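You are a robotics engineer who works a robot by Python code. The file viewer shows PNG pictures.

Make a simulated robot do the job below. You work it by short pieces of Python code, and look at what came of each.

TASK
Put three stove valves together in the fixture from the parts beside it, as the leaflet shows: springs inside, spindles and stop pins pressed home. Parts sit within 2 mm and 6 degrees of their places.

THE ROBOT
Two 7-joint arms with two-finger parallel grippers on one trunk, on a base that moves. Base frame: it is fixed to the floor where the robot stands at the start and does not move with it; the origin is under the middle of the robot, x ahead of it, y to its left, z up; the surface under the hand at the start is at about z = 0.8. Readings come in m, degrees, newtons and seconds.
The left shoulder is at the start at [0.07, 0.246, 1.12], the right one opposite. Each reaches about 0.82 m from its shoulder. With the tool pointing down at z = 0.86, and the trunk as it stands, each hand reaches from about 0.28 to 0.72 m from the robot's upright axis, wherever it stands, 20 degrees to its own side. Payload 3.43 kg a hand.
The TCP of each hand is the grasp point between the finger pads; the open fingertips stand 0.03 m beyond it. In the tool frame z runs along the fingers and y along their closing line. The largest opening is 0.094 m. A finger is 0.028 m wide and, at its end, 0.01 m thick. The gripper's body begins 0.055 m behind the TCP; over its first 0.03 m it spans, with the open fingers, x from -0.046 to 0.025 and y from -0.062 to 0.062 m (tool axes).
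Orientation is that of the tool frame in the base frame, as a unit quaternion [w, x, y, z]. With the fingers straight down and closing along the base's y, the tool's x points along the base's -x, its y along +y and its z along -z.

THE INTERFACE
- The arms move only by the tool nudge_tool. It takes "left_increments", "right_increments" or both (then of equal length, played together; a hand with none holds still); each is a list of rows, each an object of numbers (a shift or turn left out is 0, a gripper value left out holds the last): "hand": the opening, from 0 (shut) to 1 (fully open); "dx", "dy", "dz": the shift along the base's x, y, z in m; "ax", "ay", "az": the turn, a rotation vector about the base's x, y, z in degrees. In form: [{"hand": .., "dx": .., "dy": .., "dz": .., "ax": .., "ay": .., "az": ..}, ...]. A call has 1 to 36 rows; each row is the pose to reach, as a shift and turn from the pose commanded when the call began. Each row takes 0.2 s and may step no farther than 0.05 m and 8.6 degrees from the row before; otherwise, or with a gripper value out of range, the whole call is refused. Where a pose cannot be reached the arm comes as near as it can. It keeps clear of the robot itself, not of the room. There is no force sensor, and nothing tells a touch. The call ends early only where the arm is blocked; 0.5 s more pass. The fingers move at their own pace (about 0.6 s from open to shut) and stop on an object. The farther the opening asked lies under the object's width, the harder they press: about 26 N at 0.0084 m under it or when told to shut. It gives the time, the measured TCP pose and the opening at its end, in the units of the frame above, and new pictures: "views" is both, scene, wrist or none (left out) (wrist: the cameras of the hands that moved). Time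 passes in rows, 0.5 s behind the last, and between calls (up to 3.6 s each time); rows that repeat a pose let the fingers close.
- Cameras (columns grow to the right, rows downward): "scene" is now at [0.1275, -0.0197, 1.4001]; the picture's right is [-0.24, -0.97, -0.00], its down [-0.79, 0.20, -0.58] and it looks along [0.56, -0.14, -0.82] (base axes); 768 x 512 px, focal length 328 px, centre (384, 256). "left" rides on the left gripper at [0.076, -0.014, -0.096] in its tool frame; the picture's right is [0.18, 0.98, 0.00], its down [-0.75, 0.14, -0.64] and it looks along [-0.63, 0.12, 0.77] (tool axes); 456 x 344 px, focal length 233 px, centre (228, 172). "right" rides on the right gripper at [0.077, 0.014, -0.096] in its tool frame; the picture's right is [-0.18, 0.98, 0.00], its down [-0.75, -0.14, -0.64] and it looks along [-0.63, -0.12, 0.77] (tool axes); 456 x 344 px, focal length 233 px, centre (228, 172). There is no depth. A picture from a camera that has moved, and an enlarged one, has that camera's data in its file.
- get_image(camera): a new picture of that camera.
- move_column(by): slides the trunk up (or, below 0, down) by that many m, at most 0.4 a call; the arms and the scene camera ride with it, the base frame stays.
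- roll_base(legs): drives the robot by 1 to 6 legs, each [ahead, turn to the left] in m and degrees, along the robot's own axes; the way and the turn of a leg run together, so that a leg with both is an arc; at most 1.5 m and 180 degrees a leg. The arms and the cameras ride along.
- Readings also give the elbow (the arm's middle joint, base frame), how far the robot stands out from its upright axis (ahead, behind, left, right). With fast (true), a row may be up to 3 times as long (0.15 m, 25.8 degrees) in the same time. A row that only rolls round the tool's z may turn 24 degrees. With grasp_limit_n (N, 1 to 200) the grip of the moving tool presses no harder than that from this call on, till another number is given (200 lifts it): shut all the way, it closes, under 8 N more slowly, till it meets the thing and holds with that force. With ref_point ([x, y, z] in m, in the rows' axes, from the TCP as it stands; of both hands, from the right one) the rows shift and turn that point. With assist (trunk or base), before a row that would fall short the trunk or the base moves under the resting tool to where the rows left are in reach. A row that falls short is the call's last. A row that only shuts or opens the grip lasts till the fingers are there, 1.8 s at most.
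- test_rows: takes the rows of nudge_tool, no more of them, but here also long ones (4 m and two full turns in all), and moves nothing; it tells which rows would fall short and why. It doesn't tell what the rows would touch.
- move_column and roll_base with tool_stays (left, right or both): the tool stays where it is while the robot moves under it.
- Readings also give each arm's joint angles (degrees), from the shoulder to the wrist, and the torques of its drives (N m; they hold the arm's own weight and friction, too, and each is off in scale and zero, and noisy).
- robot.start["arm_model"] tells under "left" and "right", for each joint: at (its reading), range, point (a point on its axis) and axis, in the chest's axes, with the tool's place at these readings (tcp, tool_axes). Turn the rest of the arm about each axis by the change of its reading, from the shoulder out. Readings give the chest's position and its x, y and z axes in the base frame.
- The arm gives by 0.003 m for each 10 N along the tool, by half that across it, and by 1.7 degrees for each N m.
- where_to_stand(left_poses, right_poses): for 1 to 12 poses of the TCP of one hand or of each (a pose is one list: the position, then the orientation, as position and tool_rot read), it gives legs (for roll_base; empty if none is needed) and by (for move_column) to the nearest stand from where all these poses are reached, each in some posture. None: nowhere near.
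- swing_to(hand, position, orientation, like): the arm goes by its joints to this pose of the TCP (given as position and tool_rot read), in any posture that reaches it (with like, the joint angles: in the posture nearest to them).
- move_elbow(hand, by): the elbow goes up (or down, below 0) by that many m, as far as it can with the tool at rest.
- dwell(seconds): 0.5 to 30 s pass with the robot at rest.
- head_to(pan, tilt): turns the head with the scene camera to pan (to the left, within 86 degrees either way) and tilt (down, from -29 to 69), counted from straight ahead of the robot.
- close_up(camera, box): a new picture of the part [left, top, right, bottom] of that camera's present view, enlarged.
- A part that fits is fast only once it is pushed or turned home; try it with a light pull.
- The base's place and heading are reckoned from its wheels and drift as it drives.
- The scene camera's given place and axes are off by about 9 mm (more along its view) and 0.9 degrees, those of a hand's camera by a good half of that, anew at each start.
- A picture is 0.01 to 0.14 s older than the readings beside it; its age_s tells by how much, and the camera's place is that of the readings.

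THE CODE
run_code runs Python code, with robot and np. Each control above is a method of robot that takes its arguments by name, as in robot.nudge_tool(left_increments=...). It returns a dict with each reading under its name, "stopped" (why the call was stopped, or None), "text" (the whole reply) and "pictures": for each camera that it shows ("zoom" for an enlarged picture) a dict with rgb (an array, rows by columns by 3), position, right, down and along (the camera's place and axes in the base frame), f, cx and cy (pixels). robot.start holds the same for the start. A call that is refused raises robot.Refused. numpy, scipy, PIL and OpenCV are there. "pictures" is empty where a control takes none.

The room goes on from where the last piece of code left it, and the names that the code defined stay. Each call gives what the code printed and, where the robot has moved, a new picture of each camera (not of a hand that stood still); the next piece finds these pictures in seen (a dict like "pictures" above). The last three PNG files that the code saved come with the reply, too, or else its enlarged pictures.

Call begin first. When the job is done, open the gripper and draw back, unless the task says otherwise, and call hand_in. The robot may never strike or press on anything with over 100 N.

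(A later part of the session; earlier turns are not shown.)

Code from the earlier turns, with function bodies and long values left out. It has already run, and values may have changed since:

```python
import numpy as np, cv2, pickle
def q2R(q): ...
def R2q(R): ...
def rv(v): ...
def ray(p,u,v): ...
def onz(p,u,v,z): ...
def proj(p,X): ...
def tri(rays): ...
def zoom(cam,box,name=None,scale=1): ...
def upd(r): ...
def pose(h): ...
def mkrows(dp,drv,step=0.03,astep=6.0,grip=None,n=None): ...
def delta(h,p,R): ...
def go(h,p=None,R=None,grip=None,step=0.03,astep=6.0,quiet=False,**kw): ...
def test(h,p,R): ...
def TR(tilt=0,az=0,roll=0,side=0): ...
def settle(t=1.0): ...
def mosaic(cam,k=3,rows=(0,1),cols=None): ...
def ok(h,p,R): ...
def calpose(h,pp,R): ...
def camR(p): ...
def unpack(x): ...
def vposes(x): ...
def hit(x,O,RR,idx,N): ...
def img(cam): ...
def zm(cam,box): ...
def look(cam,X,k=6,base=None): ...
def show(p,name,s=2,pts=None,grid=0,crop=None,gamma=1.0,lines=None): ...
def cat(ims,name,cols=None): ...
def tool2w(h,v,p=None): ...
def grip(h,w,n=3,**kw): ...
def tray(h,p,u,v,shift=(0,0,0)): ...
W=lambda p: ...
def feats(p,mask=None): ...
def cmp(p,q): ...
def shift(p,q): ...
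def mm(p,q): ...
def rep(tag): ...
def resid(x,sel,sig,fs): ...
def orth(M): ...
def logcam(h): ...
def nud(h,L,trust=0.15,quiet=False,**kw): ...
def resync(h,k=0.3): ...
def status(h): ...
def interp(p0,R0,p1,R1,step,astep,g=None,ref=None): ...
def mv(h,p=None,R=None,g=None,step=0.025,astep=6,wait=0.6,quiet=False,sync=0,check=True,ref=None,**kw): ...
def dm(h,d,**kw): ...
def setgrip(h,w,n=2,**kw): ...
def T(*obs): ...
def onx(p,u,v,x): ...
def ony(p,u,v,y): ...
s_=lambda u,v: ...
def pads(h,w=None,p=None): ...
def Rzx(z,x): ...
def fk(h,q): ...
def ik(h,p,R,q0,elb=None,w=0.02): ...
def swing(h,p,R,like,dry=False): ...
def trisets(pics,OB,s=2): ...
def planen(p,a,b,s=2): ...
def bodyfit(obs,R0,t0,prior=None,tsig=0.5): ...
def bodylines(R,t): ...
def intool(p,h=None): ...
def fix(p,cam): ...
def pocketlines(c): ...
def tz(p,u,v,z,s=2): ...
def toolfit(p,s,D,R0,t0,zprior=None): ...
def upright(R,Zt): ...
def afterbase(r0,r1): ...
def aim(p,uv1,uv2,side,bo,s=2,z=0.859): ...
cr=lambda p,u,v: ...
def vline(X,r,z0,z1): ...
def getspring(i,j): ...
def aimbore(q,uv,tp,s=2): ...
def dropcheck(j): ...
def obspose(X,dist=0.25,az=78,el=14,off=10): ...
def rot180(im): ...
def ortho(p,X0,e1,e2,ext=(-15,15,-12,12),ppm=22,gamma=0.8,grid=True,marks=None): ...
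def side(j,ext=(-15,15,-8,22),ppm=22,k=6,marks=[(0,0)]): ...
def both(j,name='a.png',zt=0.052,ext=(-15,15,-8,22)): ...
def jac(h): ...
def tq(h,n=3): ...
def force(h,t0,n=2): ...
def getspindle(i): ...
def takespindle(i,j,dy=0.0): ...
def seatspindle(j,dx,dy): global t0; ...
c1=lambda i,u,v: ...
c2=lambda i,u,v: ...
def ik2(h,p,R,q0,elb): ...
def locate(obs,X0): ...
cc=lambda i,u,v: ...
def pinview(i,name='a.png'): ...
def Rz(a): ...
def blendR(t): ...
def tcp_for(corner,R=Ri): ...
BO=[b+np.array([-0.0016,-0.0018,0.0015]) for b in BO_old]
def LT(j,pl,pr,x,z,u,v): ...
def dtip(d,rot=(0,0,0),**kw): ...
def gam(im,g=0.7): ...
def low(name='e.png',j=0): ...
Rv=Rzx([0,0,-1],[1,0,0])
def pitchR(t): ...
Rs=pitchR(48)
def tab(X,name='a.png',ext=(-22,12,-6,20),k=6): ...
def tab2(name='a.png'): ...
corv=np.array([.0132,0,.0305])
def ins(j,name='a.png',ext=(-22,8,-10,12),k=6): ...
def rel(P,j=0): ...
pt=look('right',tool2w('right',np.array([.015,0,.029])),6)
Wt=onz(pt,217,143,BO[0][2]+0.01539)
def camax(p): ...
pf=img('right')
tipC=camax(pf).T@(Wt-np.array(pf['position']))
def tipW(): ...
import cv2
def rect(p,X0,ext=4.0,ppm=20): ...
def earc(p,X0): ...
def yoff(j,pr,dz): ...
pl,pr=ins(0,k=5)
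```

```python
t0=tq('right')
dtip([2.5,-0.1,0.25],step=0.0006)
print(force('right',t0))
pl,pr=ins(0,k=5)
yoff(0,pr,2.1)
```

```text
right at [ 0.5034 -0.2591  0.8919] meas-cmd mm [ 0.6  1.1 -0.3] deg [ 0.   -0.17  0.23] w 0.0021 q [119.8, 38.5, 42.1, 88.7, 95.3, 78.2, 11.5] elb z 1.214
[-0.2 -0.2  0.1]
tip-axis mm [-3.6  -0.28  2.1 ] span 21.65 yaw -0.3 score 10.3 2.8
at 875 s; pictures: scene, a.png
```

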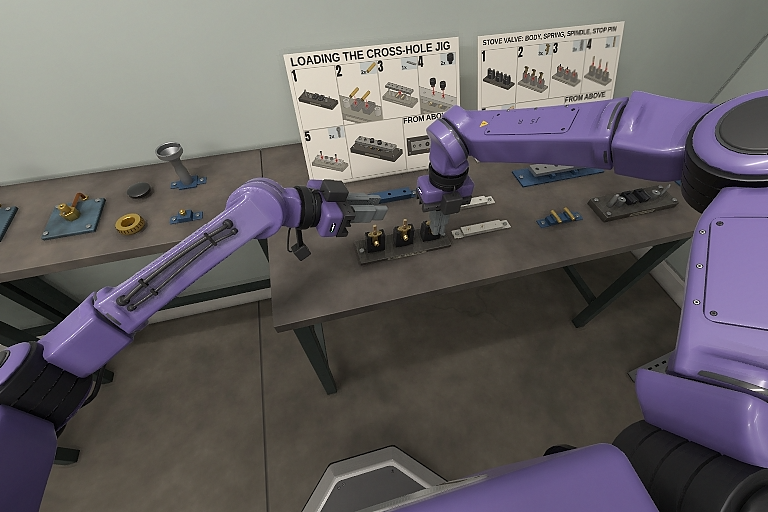

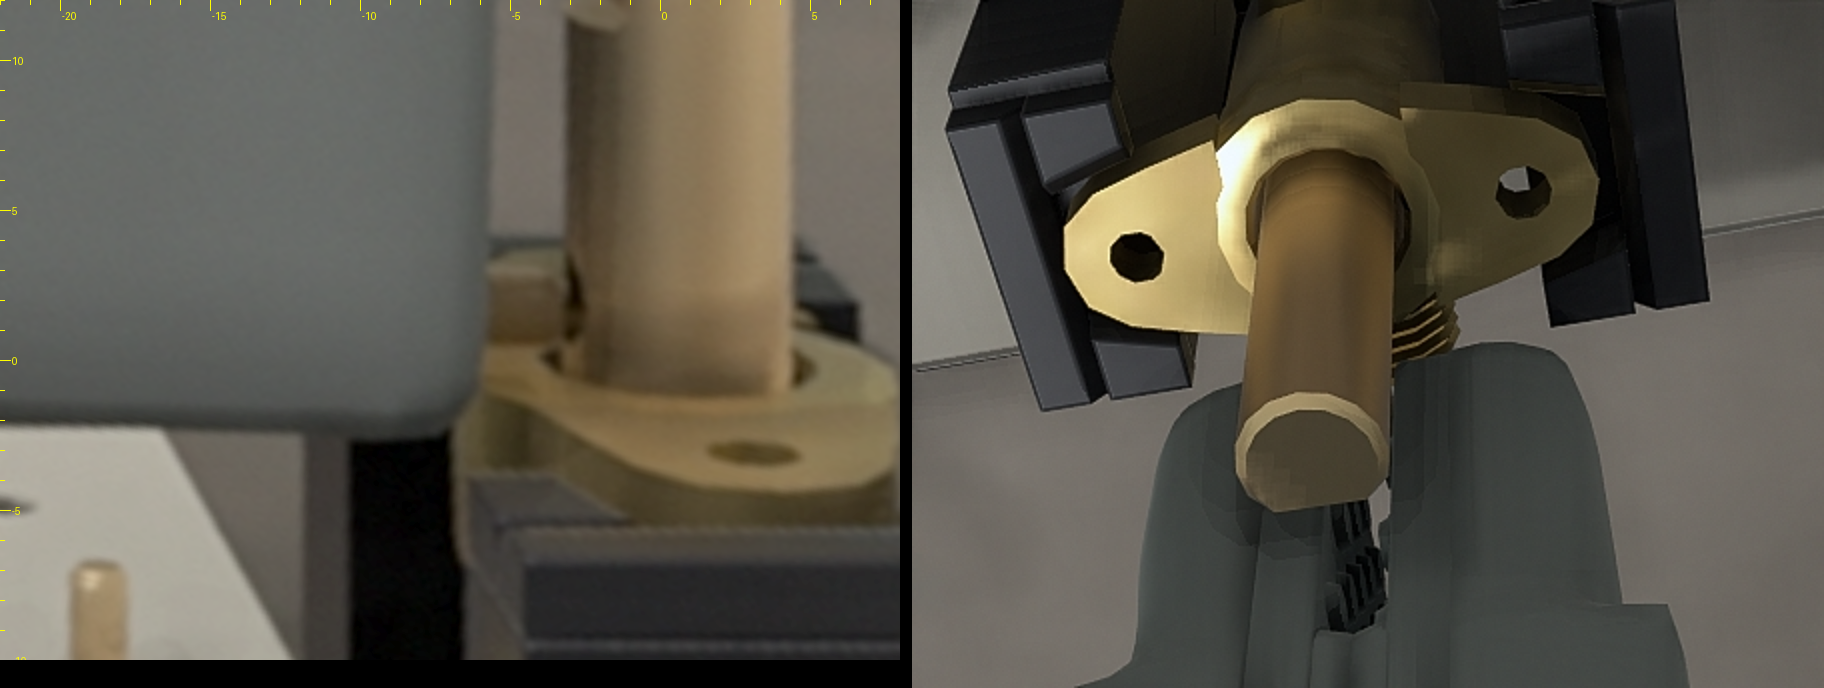

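```python
dtip([0.3,0.1,0.5],step=0.0006)
dtip([1.3,0.0,0.0],step=0.0006)
print(force('right',t0))
pl,pr=ins(0,k=5)
yoff(0,pr,2.2)
```

```text
right at [ 0.5018 -0.2588  0.8934] meas-cmd mm [-1.3  1.4  0.7] deg [ 0.   -0.17  0.23] w 0.0021 q [119.9, 38.5, 42.1, 88.6, 95.3, 78.3, 11.4] elb z 1.2171
right at [ 0.5041 -0.2614  0.8934] meas-cmd mm [-0.3 -1.3  0.7] deg [ 0.   -0.17  0.23] w 0.0021 q [119.8, 38.4, 42.1, 88.3, 95.4, 78.3, 11.2] elb z 1.2139
[ 0.4 -0.2 -0.3]
tip-axis mm [-3.19 -0.58  2.2 ] span 21.5 yaw 0.8 score 10.2 3.5
at 879 s; pictures: scene, a.png
```

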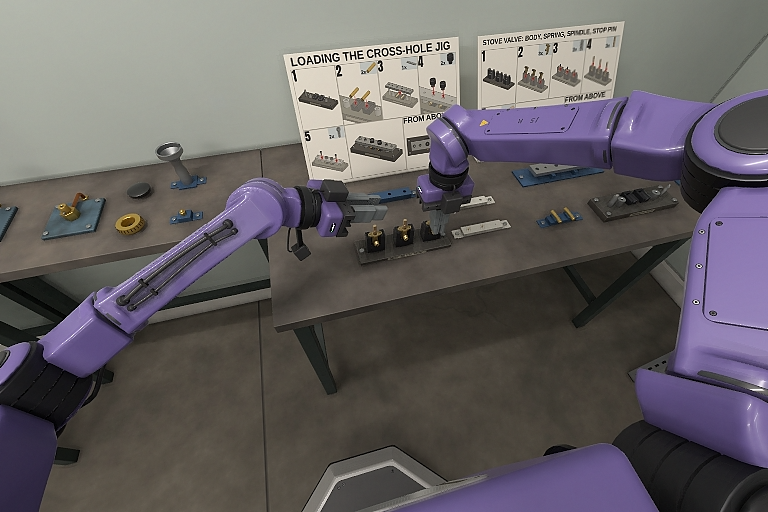

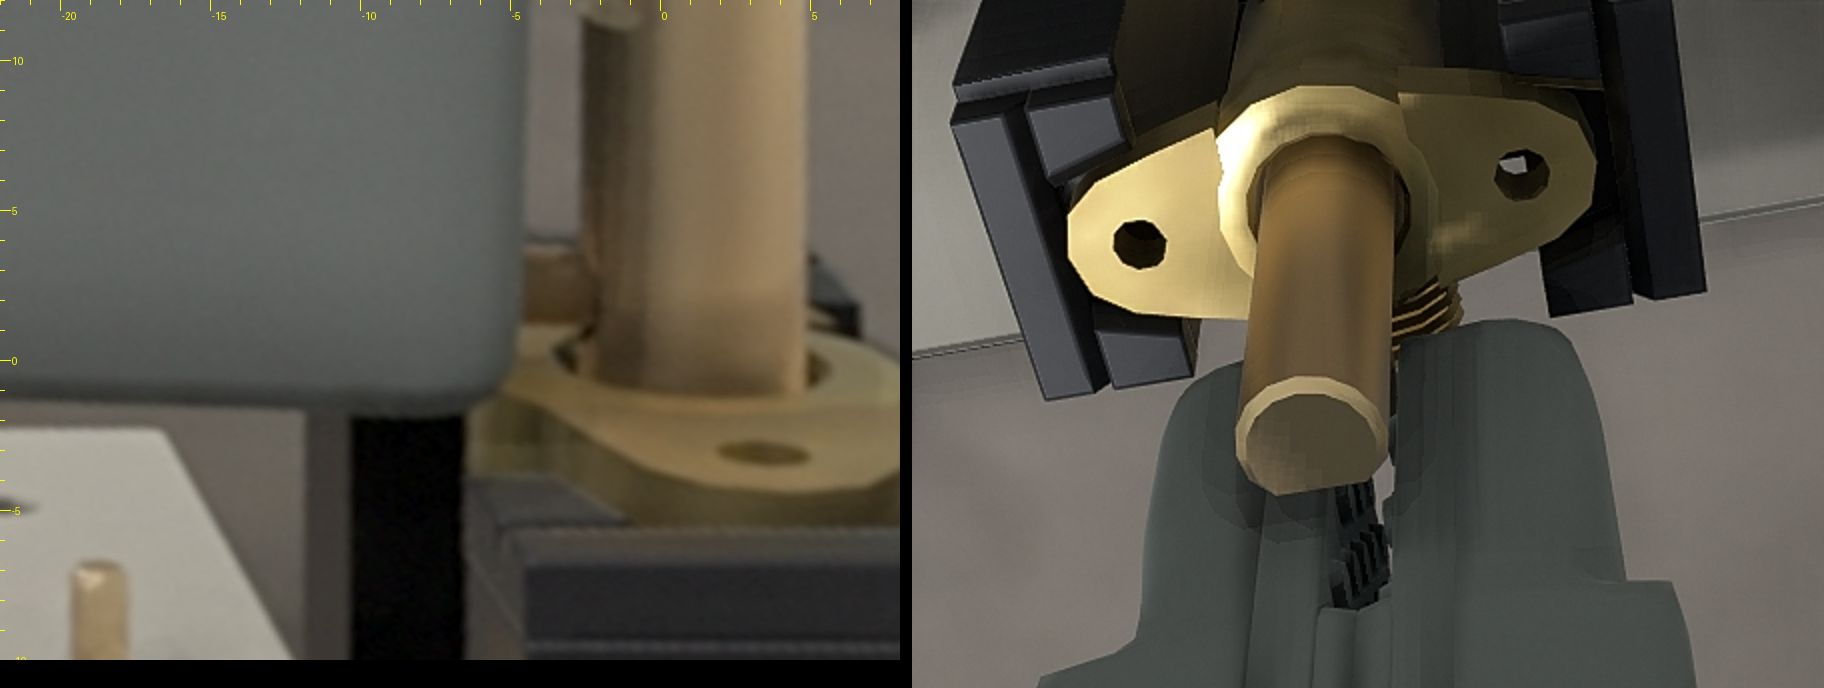

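```python
dtip([0.0,0.6,-0.25],step=0.0006)
print(force('right',t0))
pl,pr=ins(0,k=5)
yoff(0,pr,2.2)
```

```text
right at [ 0.5039 -0.2582  0.8926] meas-cmd mm [-0.5  1.4  0.2] deg [ 0.   -0.17  0.23] w 0.0021 q [119.7, 38.2, 42.2, 88.2, 95.4, 78.3, 11.3] elb z 1.2125
[-0.3  0.1 -0. ]
tip-axis mm [-2.74  0.25  2.2 ] span 21.55 yaw 1.1 score 9.8 3.4
at 881 s; pictures: scene, a.png
```

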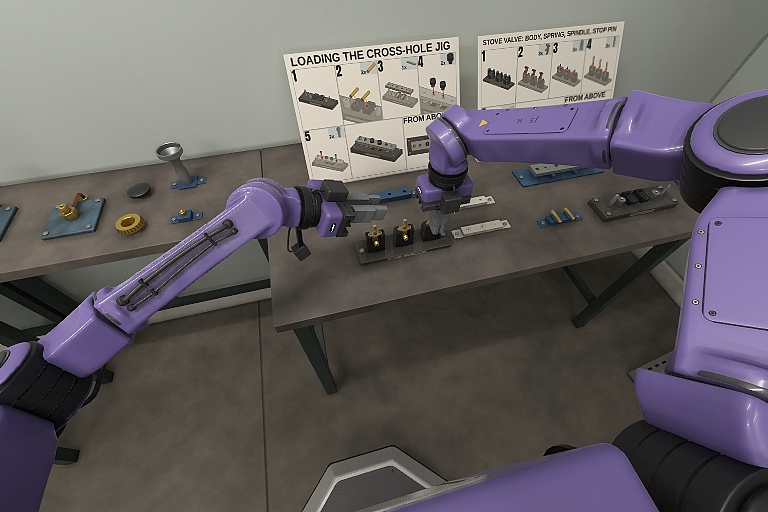

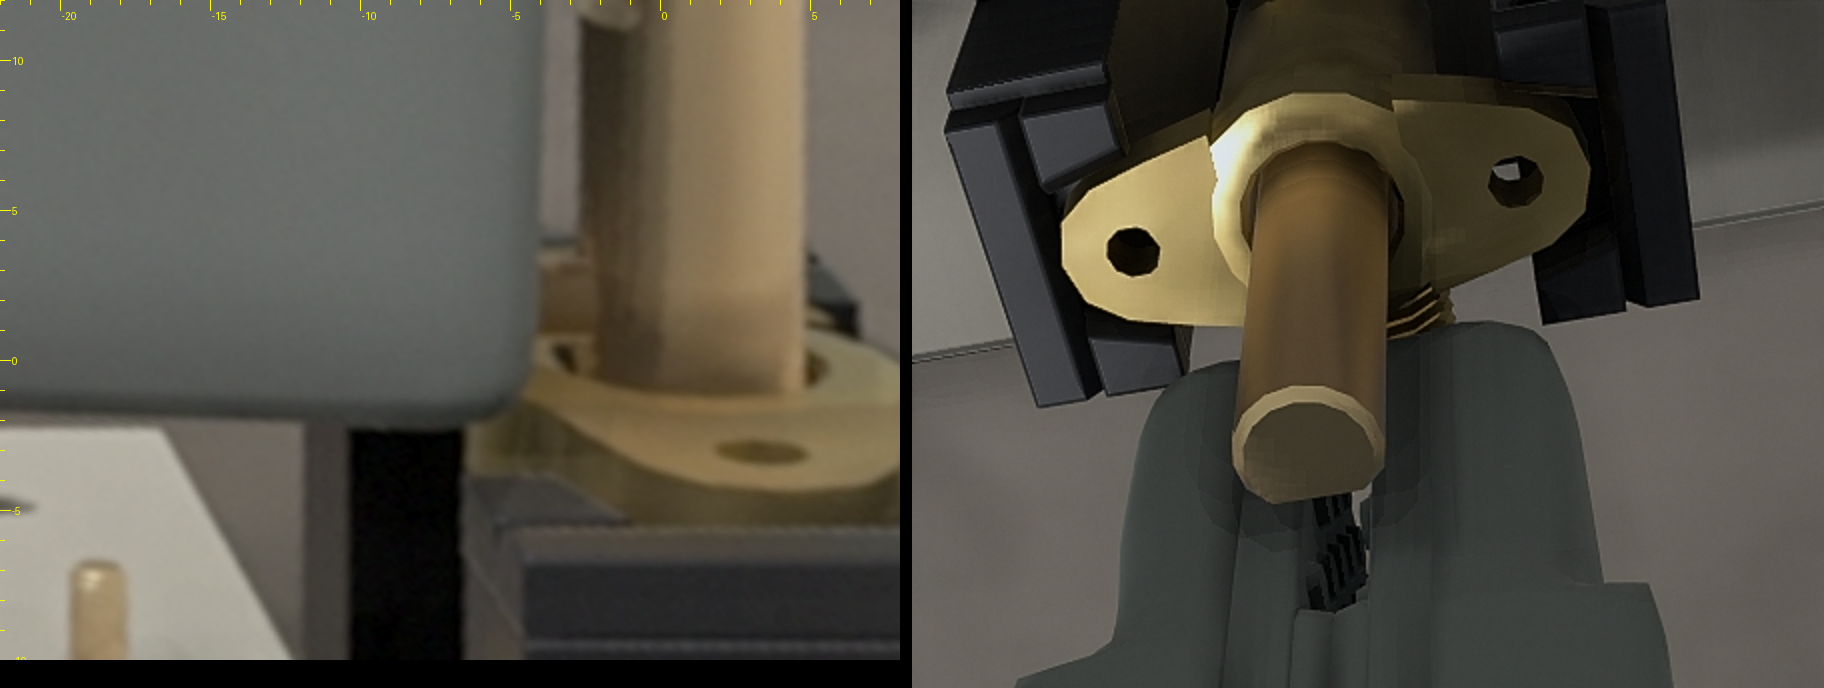

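```python
dtip([2.5,0.0,0.0],step=0.0006)
print(force('right',t0))
pl,pr=ins(0,k=5)
yoff(0,pr,2.2)
```

```text
right at [ 0.5064 -0.2599  0.8931] meas-cmd mm [-0.5 -0.4  0.7] deg [-0.11 -0.17  0.12] w 0.0021 q [119.2, 37.6, 42.4, 87.2, 95.7, 78.5, 10.9] elb z 1.216
[-0.   1.8 -0.3]
tip-axis mm [0.77 0.42 2.2 ] span 21.6 yaw 0.5 score 10.0 2.3
at 884 s; pictures: scene, right, a.png
```

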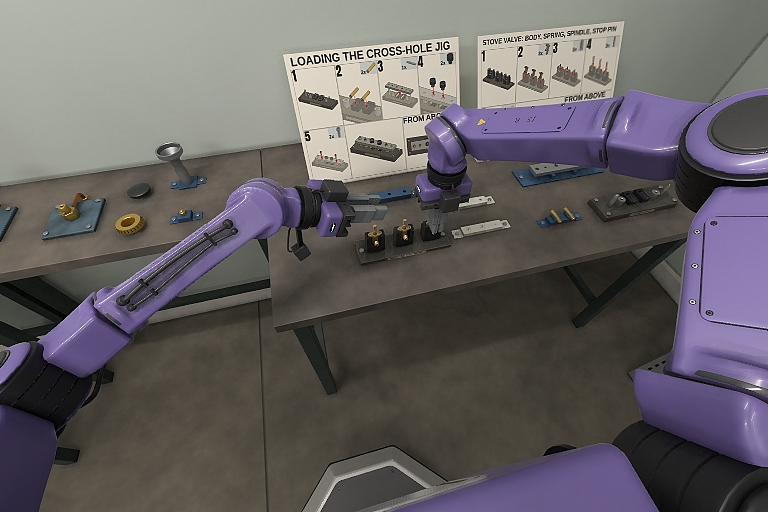

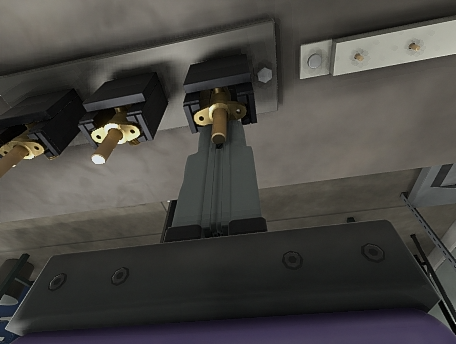

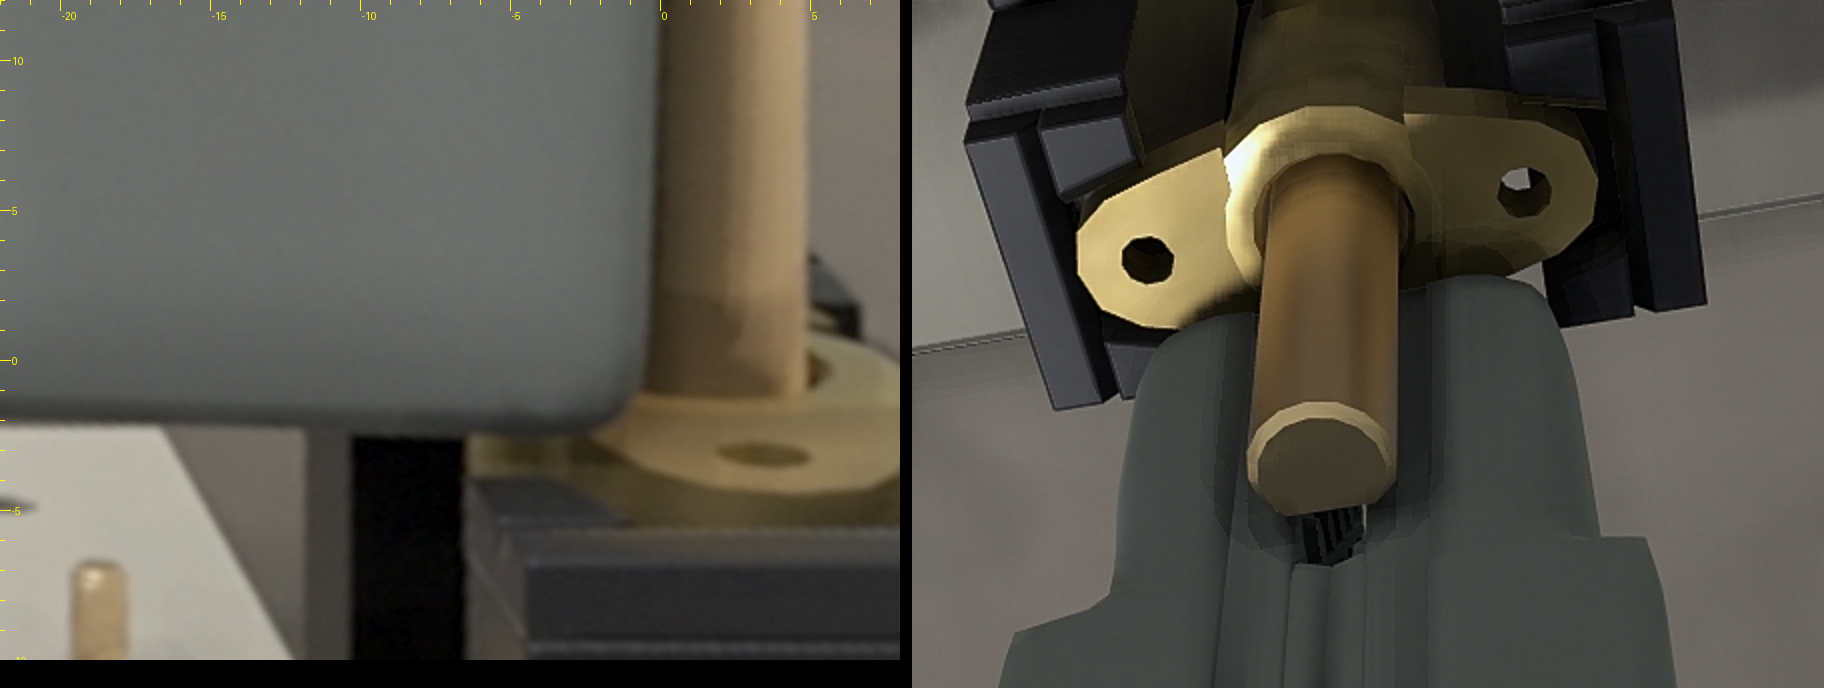

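```python
setgrip('right',0.006,3)
dtip([-1.0,0,0.4],step=0.0007)
dtip([-10,0,0.3],step=0.0015)
pl,pr=ins(0,k=5)
```

```text
right at [ 0.5051 -0.2584  0.8926] meas-cmd mm [-0.8  1.1 -0.2] deg [ 0.   -0.17  0.11] w 0.0059 q [119.4, 37.8, 42.4, 87.6, 95.6, 78.5, 11.1] elb z 1.2152
right at [ 0.4961 -0.2594  0.8929] meas-cmd mm [ 0.2  0.1 -0.2] deg [ 0.   -0.17  0.11] w 0.0059 q [120.7, 39.3, 41.8, 90.5, 94.8, 78.1, 12.5] elb z 1.2149
at 889 s; pictures: scene, right, a.png
```

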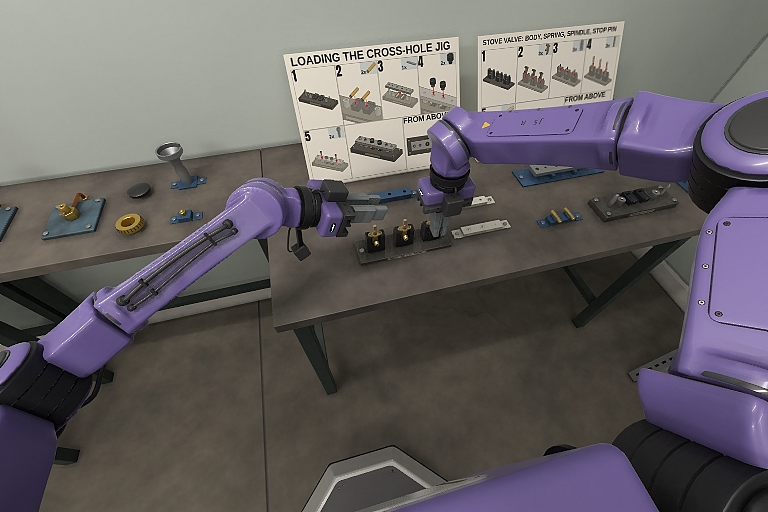

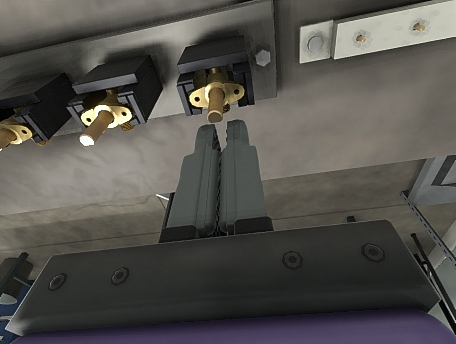

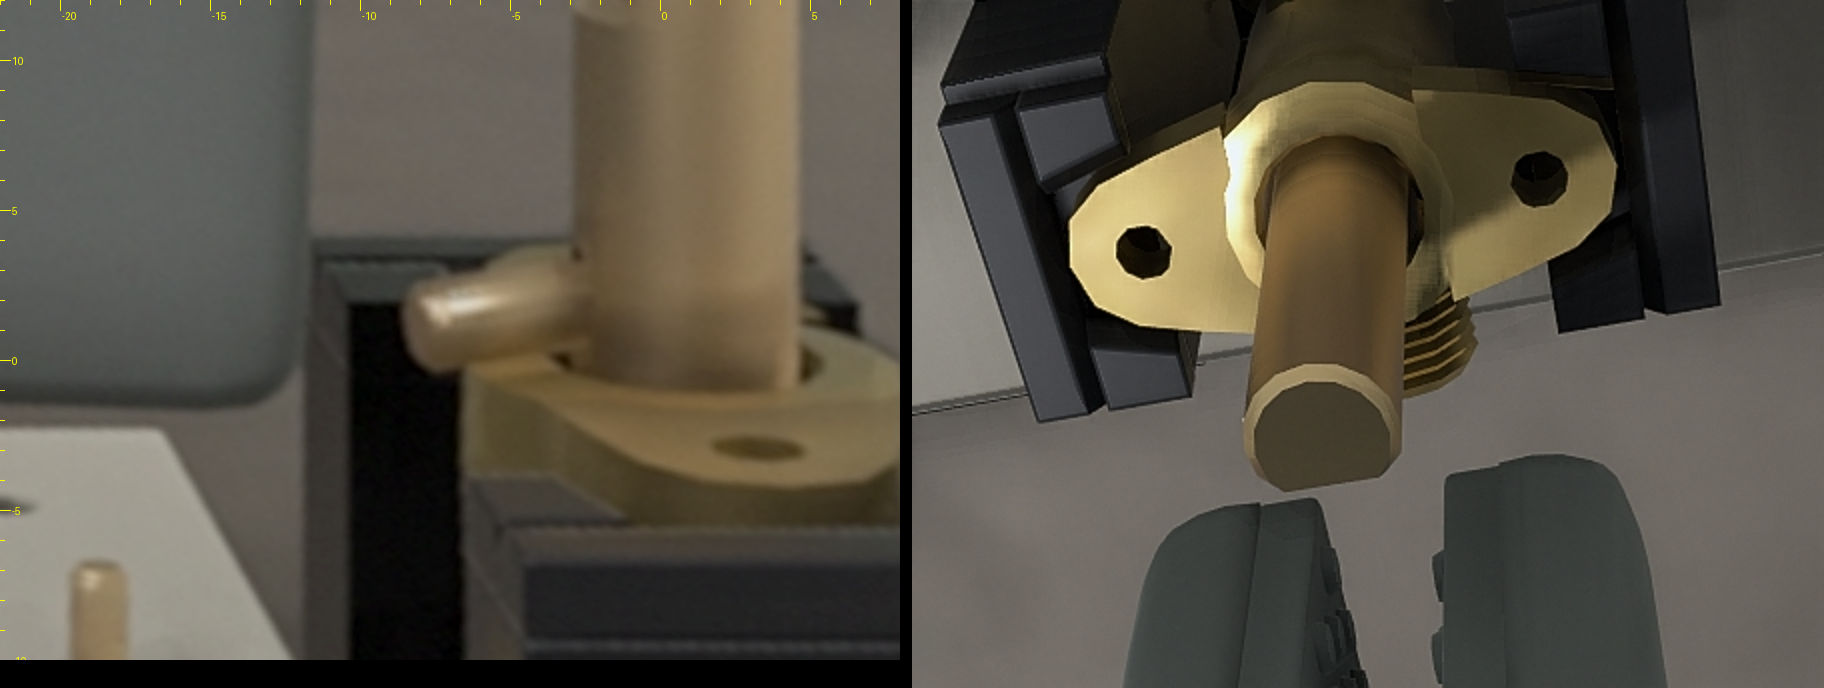

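```python
mv('right',BO[0]+[-0.030,0,0.015]-Rv@corv,Rv,step=0.01)
mv('right',BO[0]+[-0.024,0,0.008]-Rs@corv,Rs,g=0.0,step=0.01)
pl,pr=ins(0,k=6)
```

```text
right at [ 0.48   -0.2591  0.9083] meas-cmd mm [-0.5  1.5  0.8] deg [ 0.   -0.11  0.11] w 0.0059 q [125.1, 42.6, 40.9, 96.9, 92.5, 77.3, 15.9] elb z 1.224
right at [ 0.4694 -0.2603  0.8827] meas-cmd mm [-0.1  0.3 -1.1] deg [-0.08 -0.09  0.21] w 0.0 q [129.5, 58.7, 30.3, 127.0, 26.4, 53.9, 75.3] elb z 1.1941
at 894 s; pictures: scene, right, a.png
```

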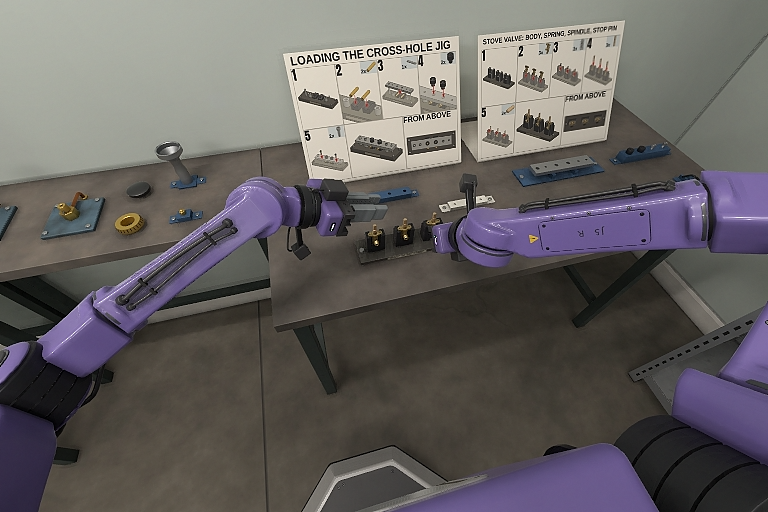

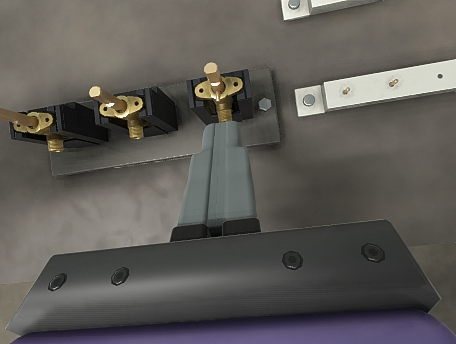

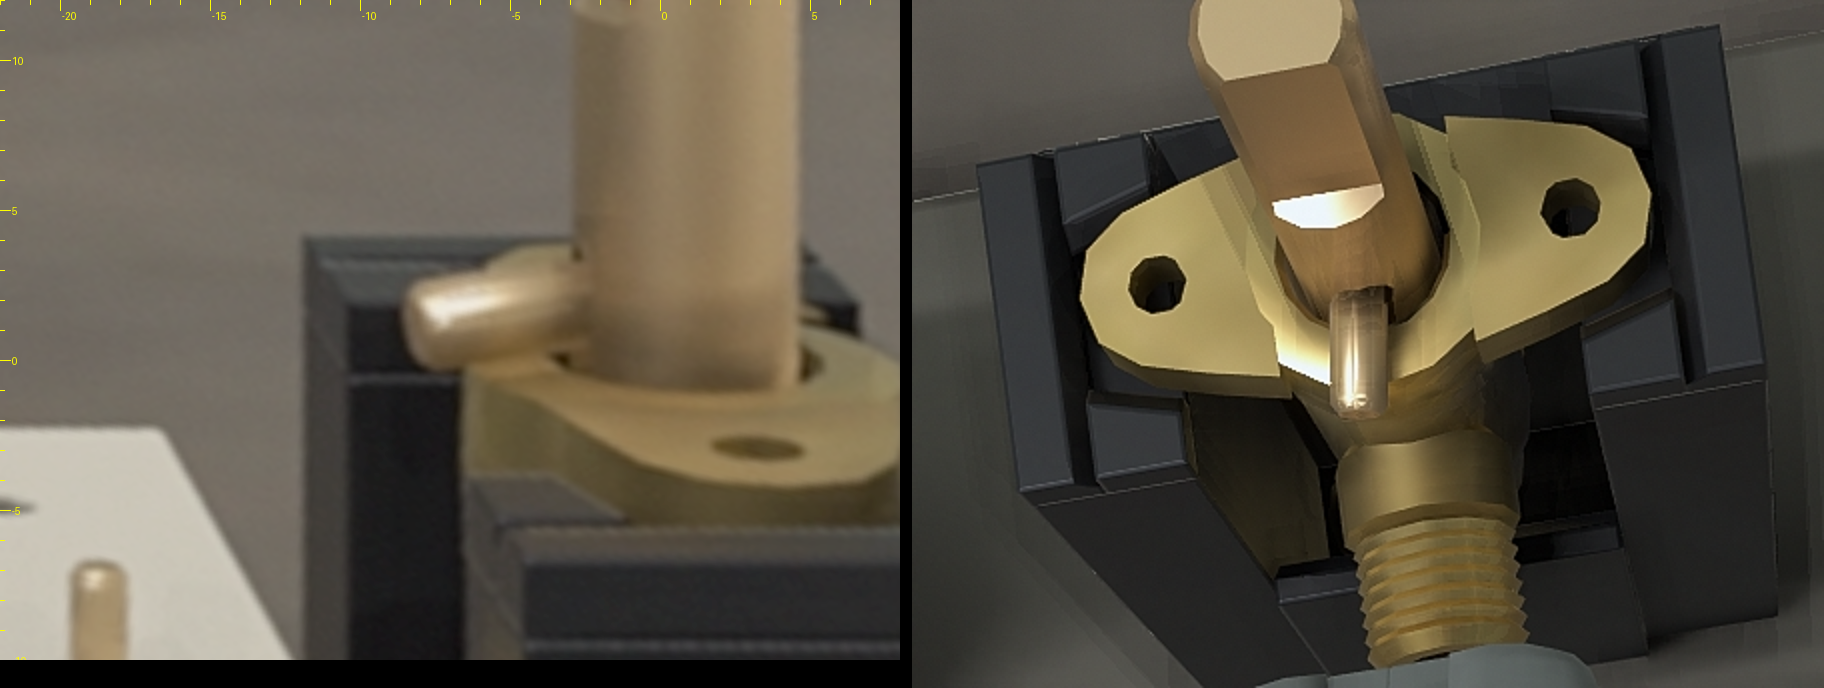

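```python
print('tail',LT(0,pl,pr,-8.0,1.2,447,405))
e1=onz(pr,246/2,284/2,BO[0][2]); e2=onz(pr,659/2,209/2,BO[0][2]); print(rel(e1),rel(e2),rel((e1+e2)/2))
mv('right',BO[0]+[-0.026,0,0.012]-Rv@corv,Rv,step=0.01)
mv('right',BO[0]+[-0.013,0.0025,0.0008]-Rv@corv,Rv,step=0.004)
pl,pr=ins(0,k=5)
def cornerW(h='right'):
    p,R=pose(h); return p+R@corv
print(rel(cornerW()))
```

```text
tail (array([-8.45,  0.95,  1.36]), array([0.28, 0.28]))
[-0.22 10.6   0.  ] [ -0.17 -10.96   0.  ] [-0.2  -0.18  0.  ]
right at [ 0.4845 -0.2601  0.9032] meas-cmd mm [ 0.   0.5 -1.3] deg [-0. -0.  0.] w 0.0 q [125.7, 40.5, 38.7, 95.6, 95.6, 75.5, 15.2] elb z 1.228
right at [ 0.4973 -0.2586  0.8931] meas-cmd mm [-0.2 -0.5 -0.2] deg [0. 0. 0.] w 0.0 q [122.8, 38.6, 39.6, 91.8, 96.3, 74.8, 14.2] elb z 1.2217
[-13.2   2.    0.6]
at 899 s; pictures: scene, right, a.png
```

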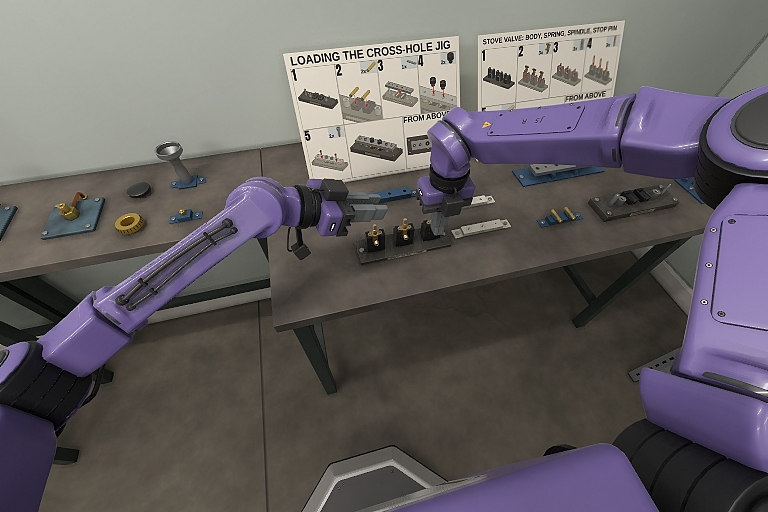

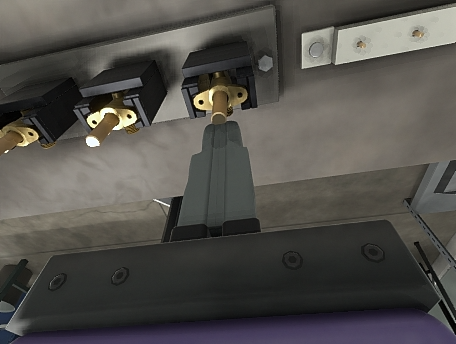

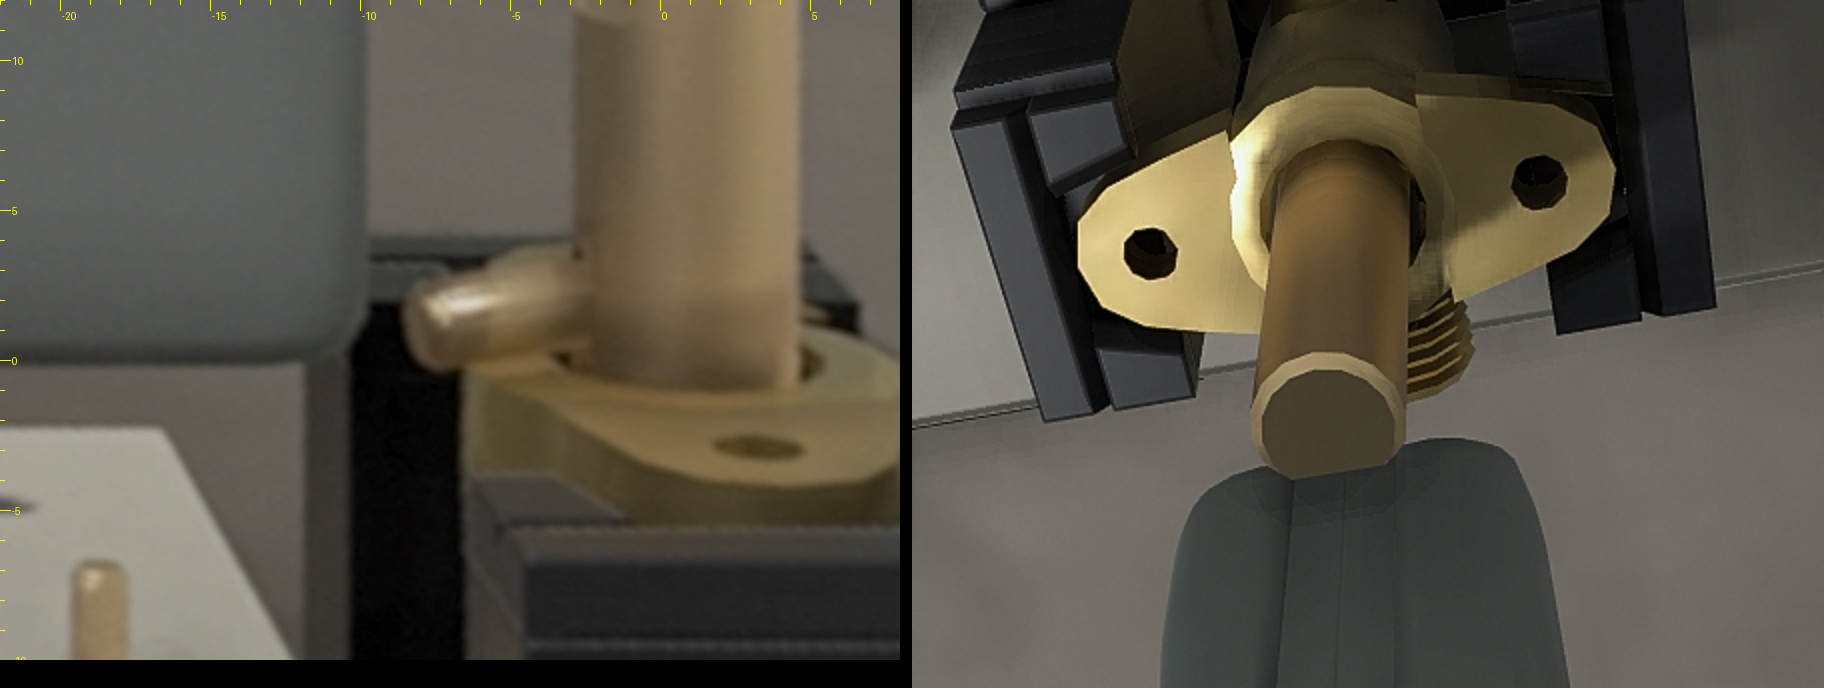

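```python
tipT=corv.copy()
dtip([0,0,-1.7],step=0.0008)
t0=tq('right')
dtip([2.5,0,0],step=0.0007)
print(force('right',t0))
pl,pr=ins(0,k=5)
```

```text
right at [ 0.4973 -0.2581  0.8923] meas-cmd mm [-0.2  0.   0.7] deg [0. 0. 0.] w 0.0 q [122.5, 38.5, 39.6, 91.9, 96.3, 74.5, 14.5] elb z 1.2176
right at [ 0.4994 -0.2574  0.8934] meas-cmd mm [-0.6  0.7  1.8] deg [0. 0. 0.] w 0.0 q [122.2, 38.2, 39.8, 91.1, 96.5, 74.7, 14.0] elb z 1.219
[-0.2  0.1  0.6]
at 905 s; pictures: scene, a.png
```

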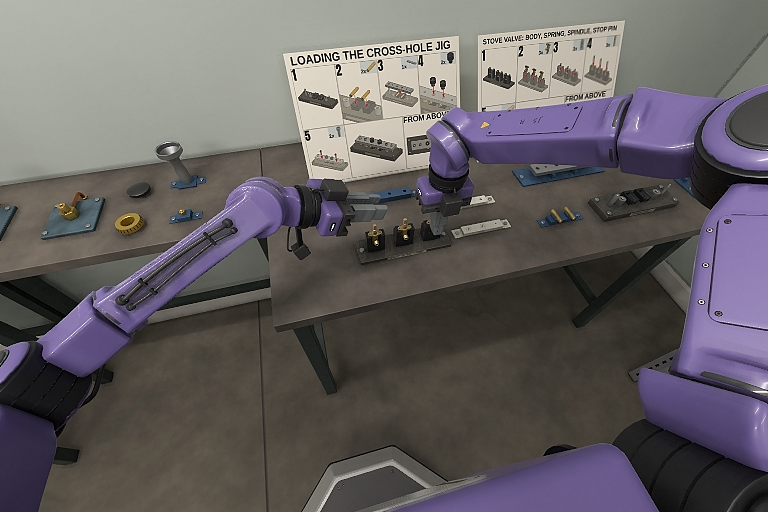

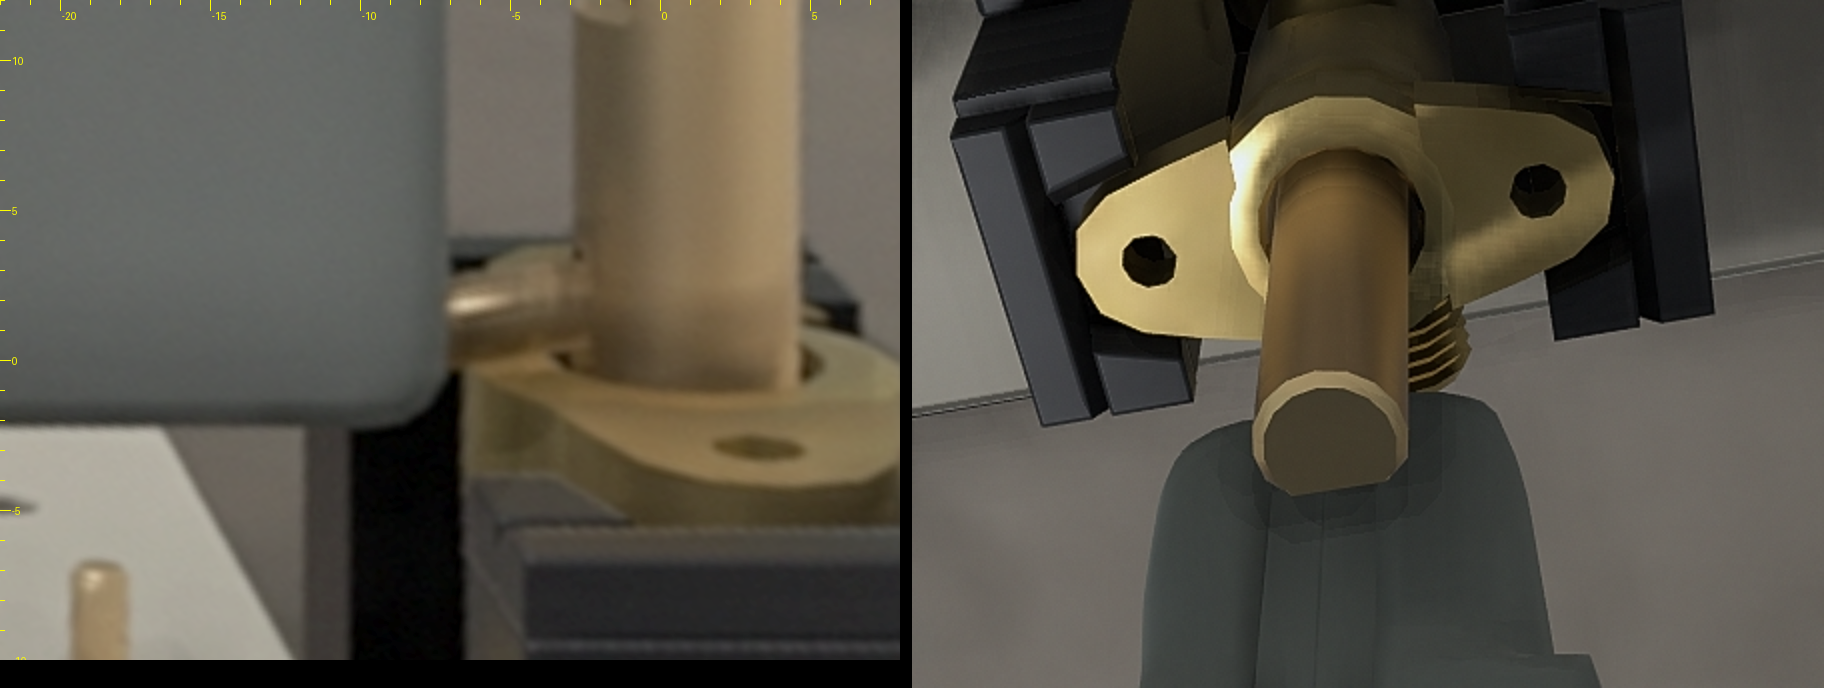

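```python
dtip([1.0,0,0.1],step=0.0005)
print(force('right',t0))
pl,pr=ins(0,'b.png',k=5)
dtip([1.5,-0.9,0.5],step=0.0005)
print(force('right',t0))
pl,pr=ins(0,k=5)
```

```text
right at [ 0.5013 -0.2556  0.8931] meas-cmd mm [0.3 2.5 1.4] deg [0. 0. 0.] w 0.0 q [122.0, 38.0, 39.9, 90.7, 96.6, 74.8, 13.8] elb z 1.2192
[0.1 0.5 0.1]
right at [ 0.5034 -0.258   0.8916] meas-cmd mm [ 0.9  1.  -0.6] deg [0. 0. 0.] w 0.0 q [121.8, 37.9, 39.9, 90.1, 96.7, 75.0, 13.3] elb z 1.2187
[0.8 0.5 0.1]
at 910 s; pictures: scene, right, b.png, a.png
```

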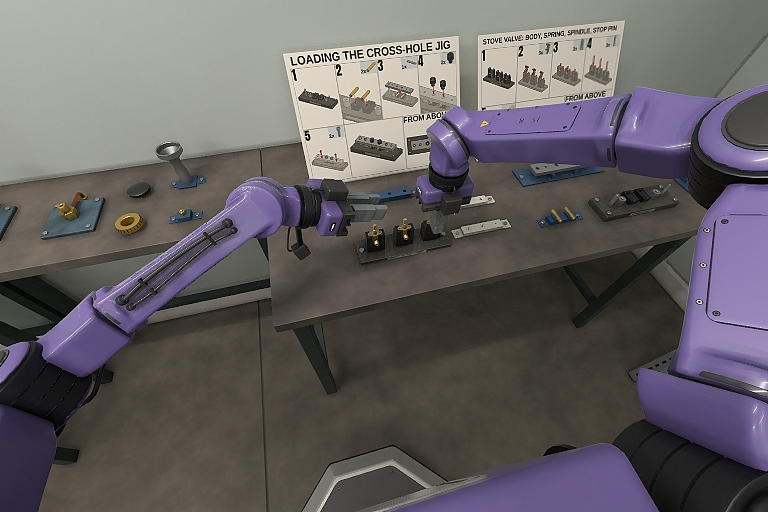

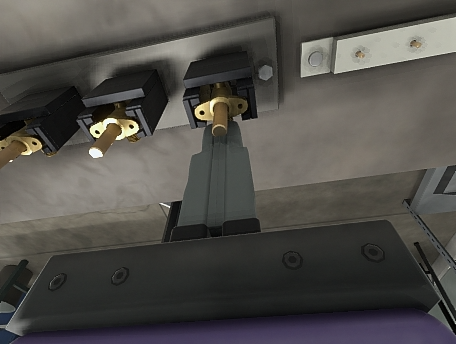

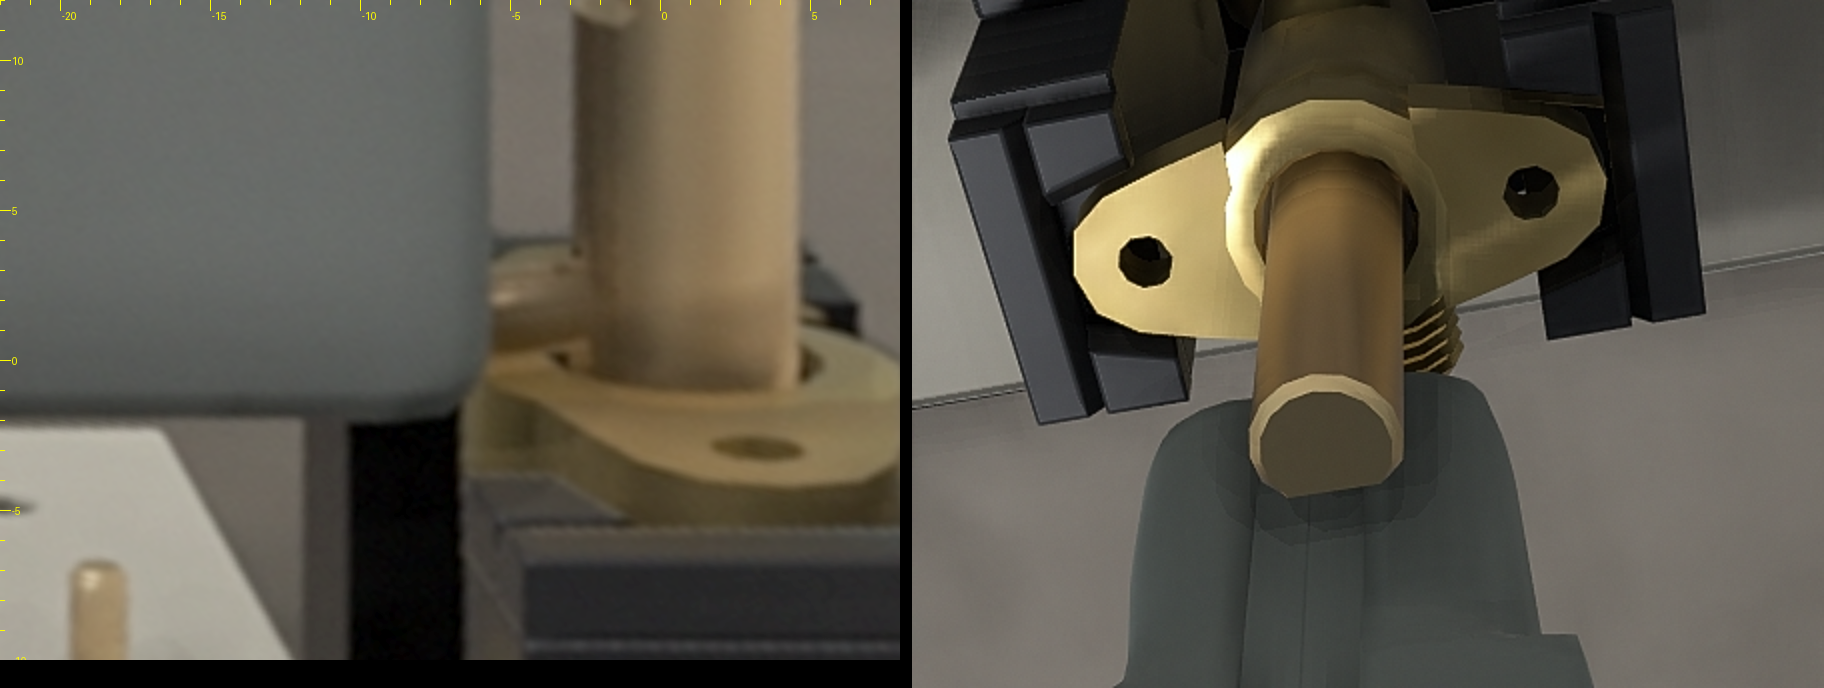

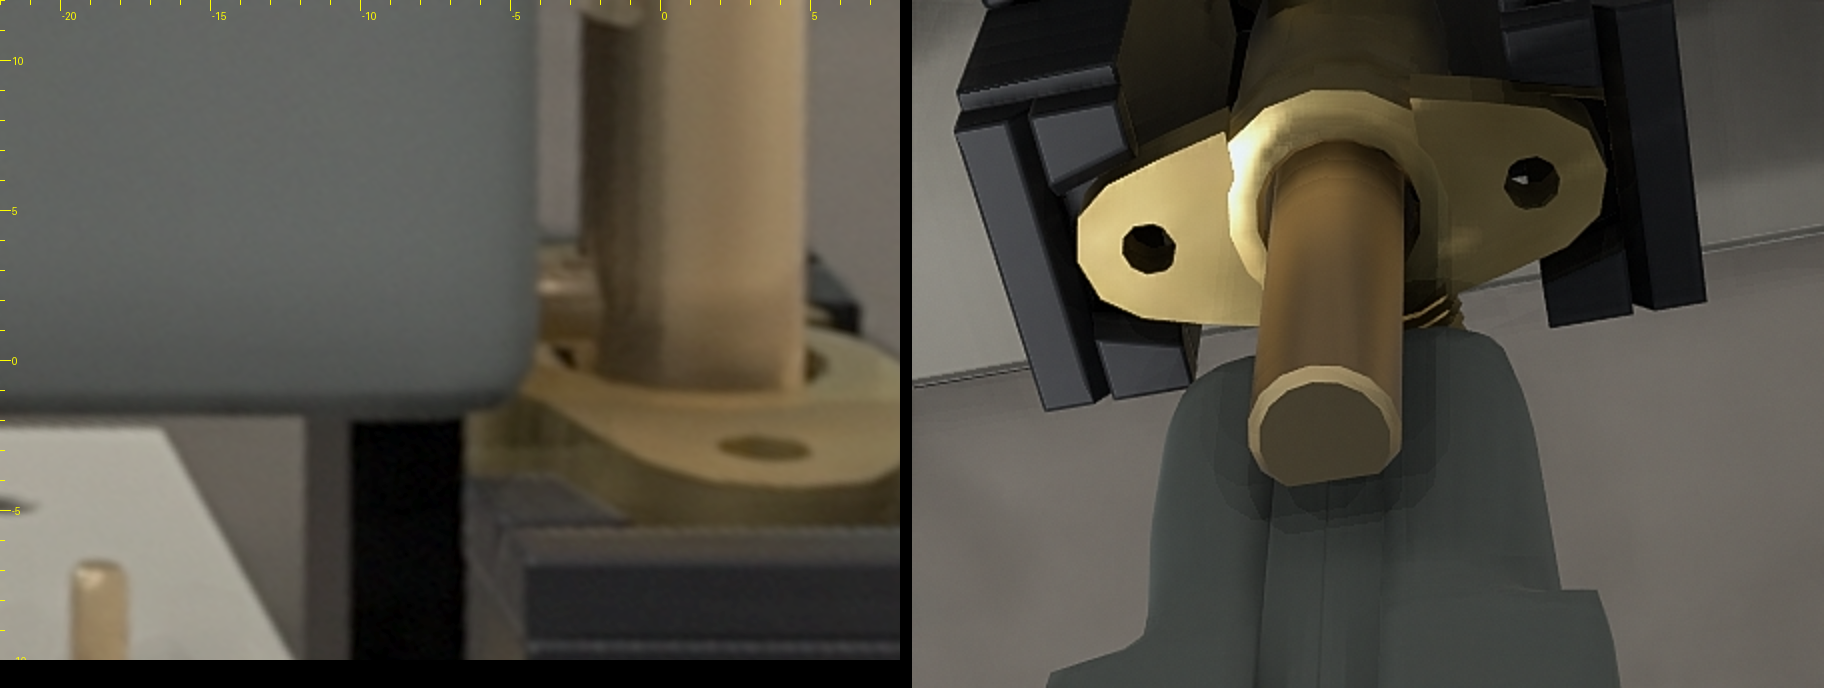

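```python
dtip([1.3,0,0],step=0.0005)
print(force('right',t0))
pl,pr=ins(0,'b.png',k=5)
dtip([1.2,0,0],step=0.0005)
print(force('right',t0))
pl,pr=ins(0,k=5)
```

```text
right at [ 0.5037 -0.2582  0.8919] meas-cmd mm [-0.1  0.8 -0.3] deg [ 0.    0.11 -0.  ] w 0.0 q [121.7, 37.8, 40.0, 89.8, 96.8, 75.1, 13.1] elb z 1.2167
[ 3.2 -0.2 -0.2]
right at [ 0.5029 -0.259   0.8928] meas-cmd mm [-2.1  0.   0.6] deg [ 0.    0.23 -0.  ] w 0.0 q [121.6, 37.8, 40.0, 89.6, 96.9, 75.3, 12.8] elb z 1.22
[ 5.3 -0.2 -1. ]
at 915 s; pictures: scene, b.png, a.png
```

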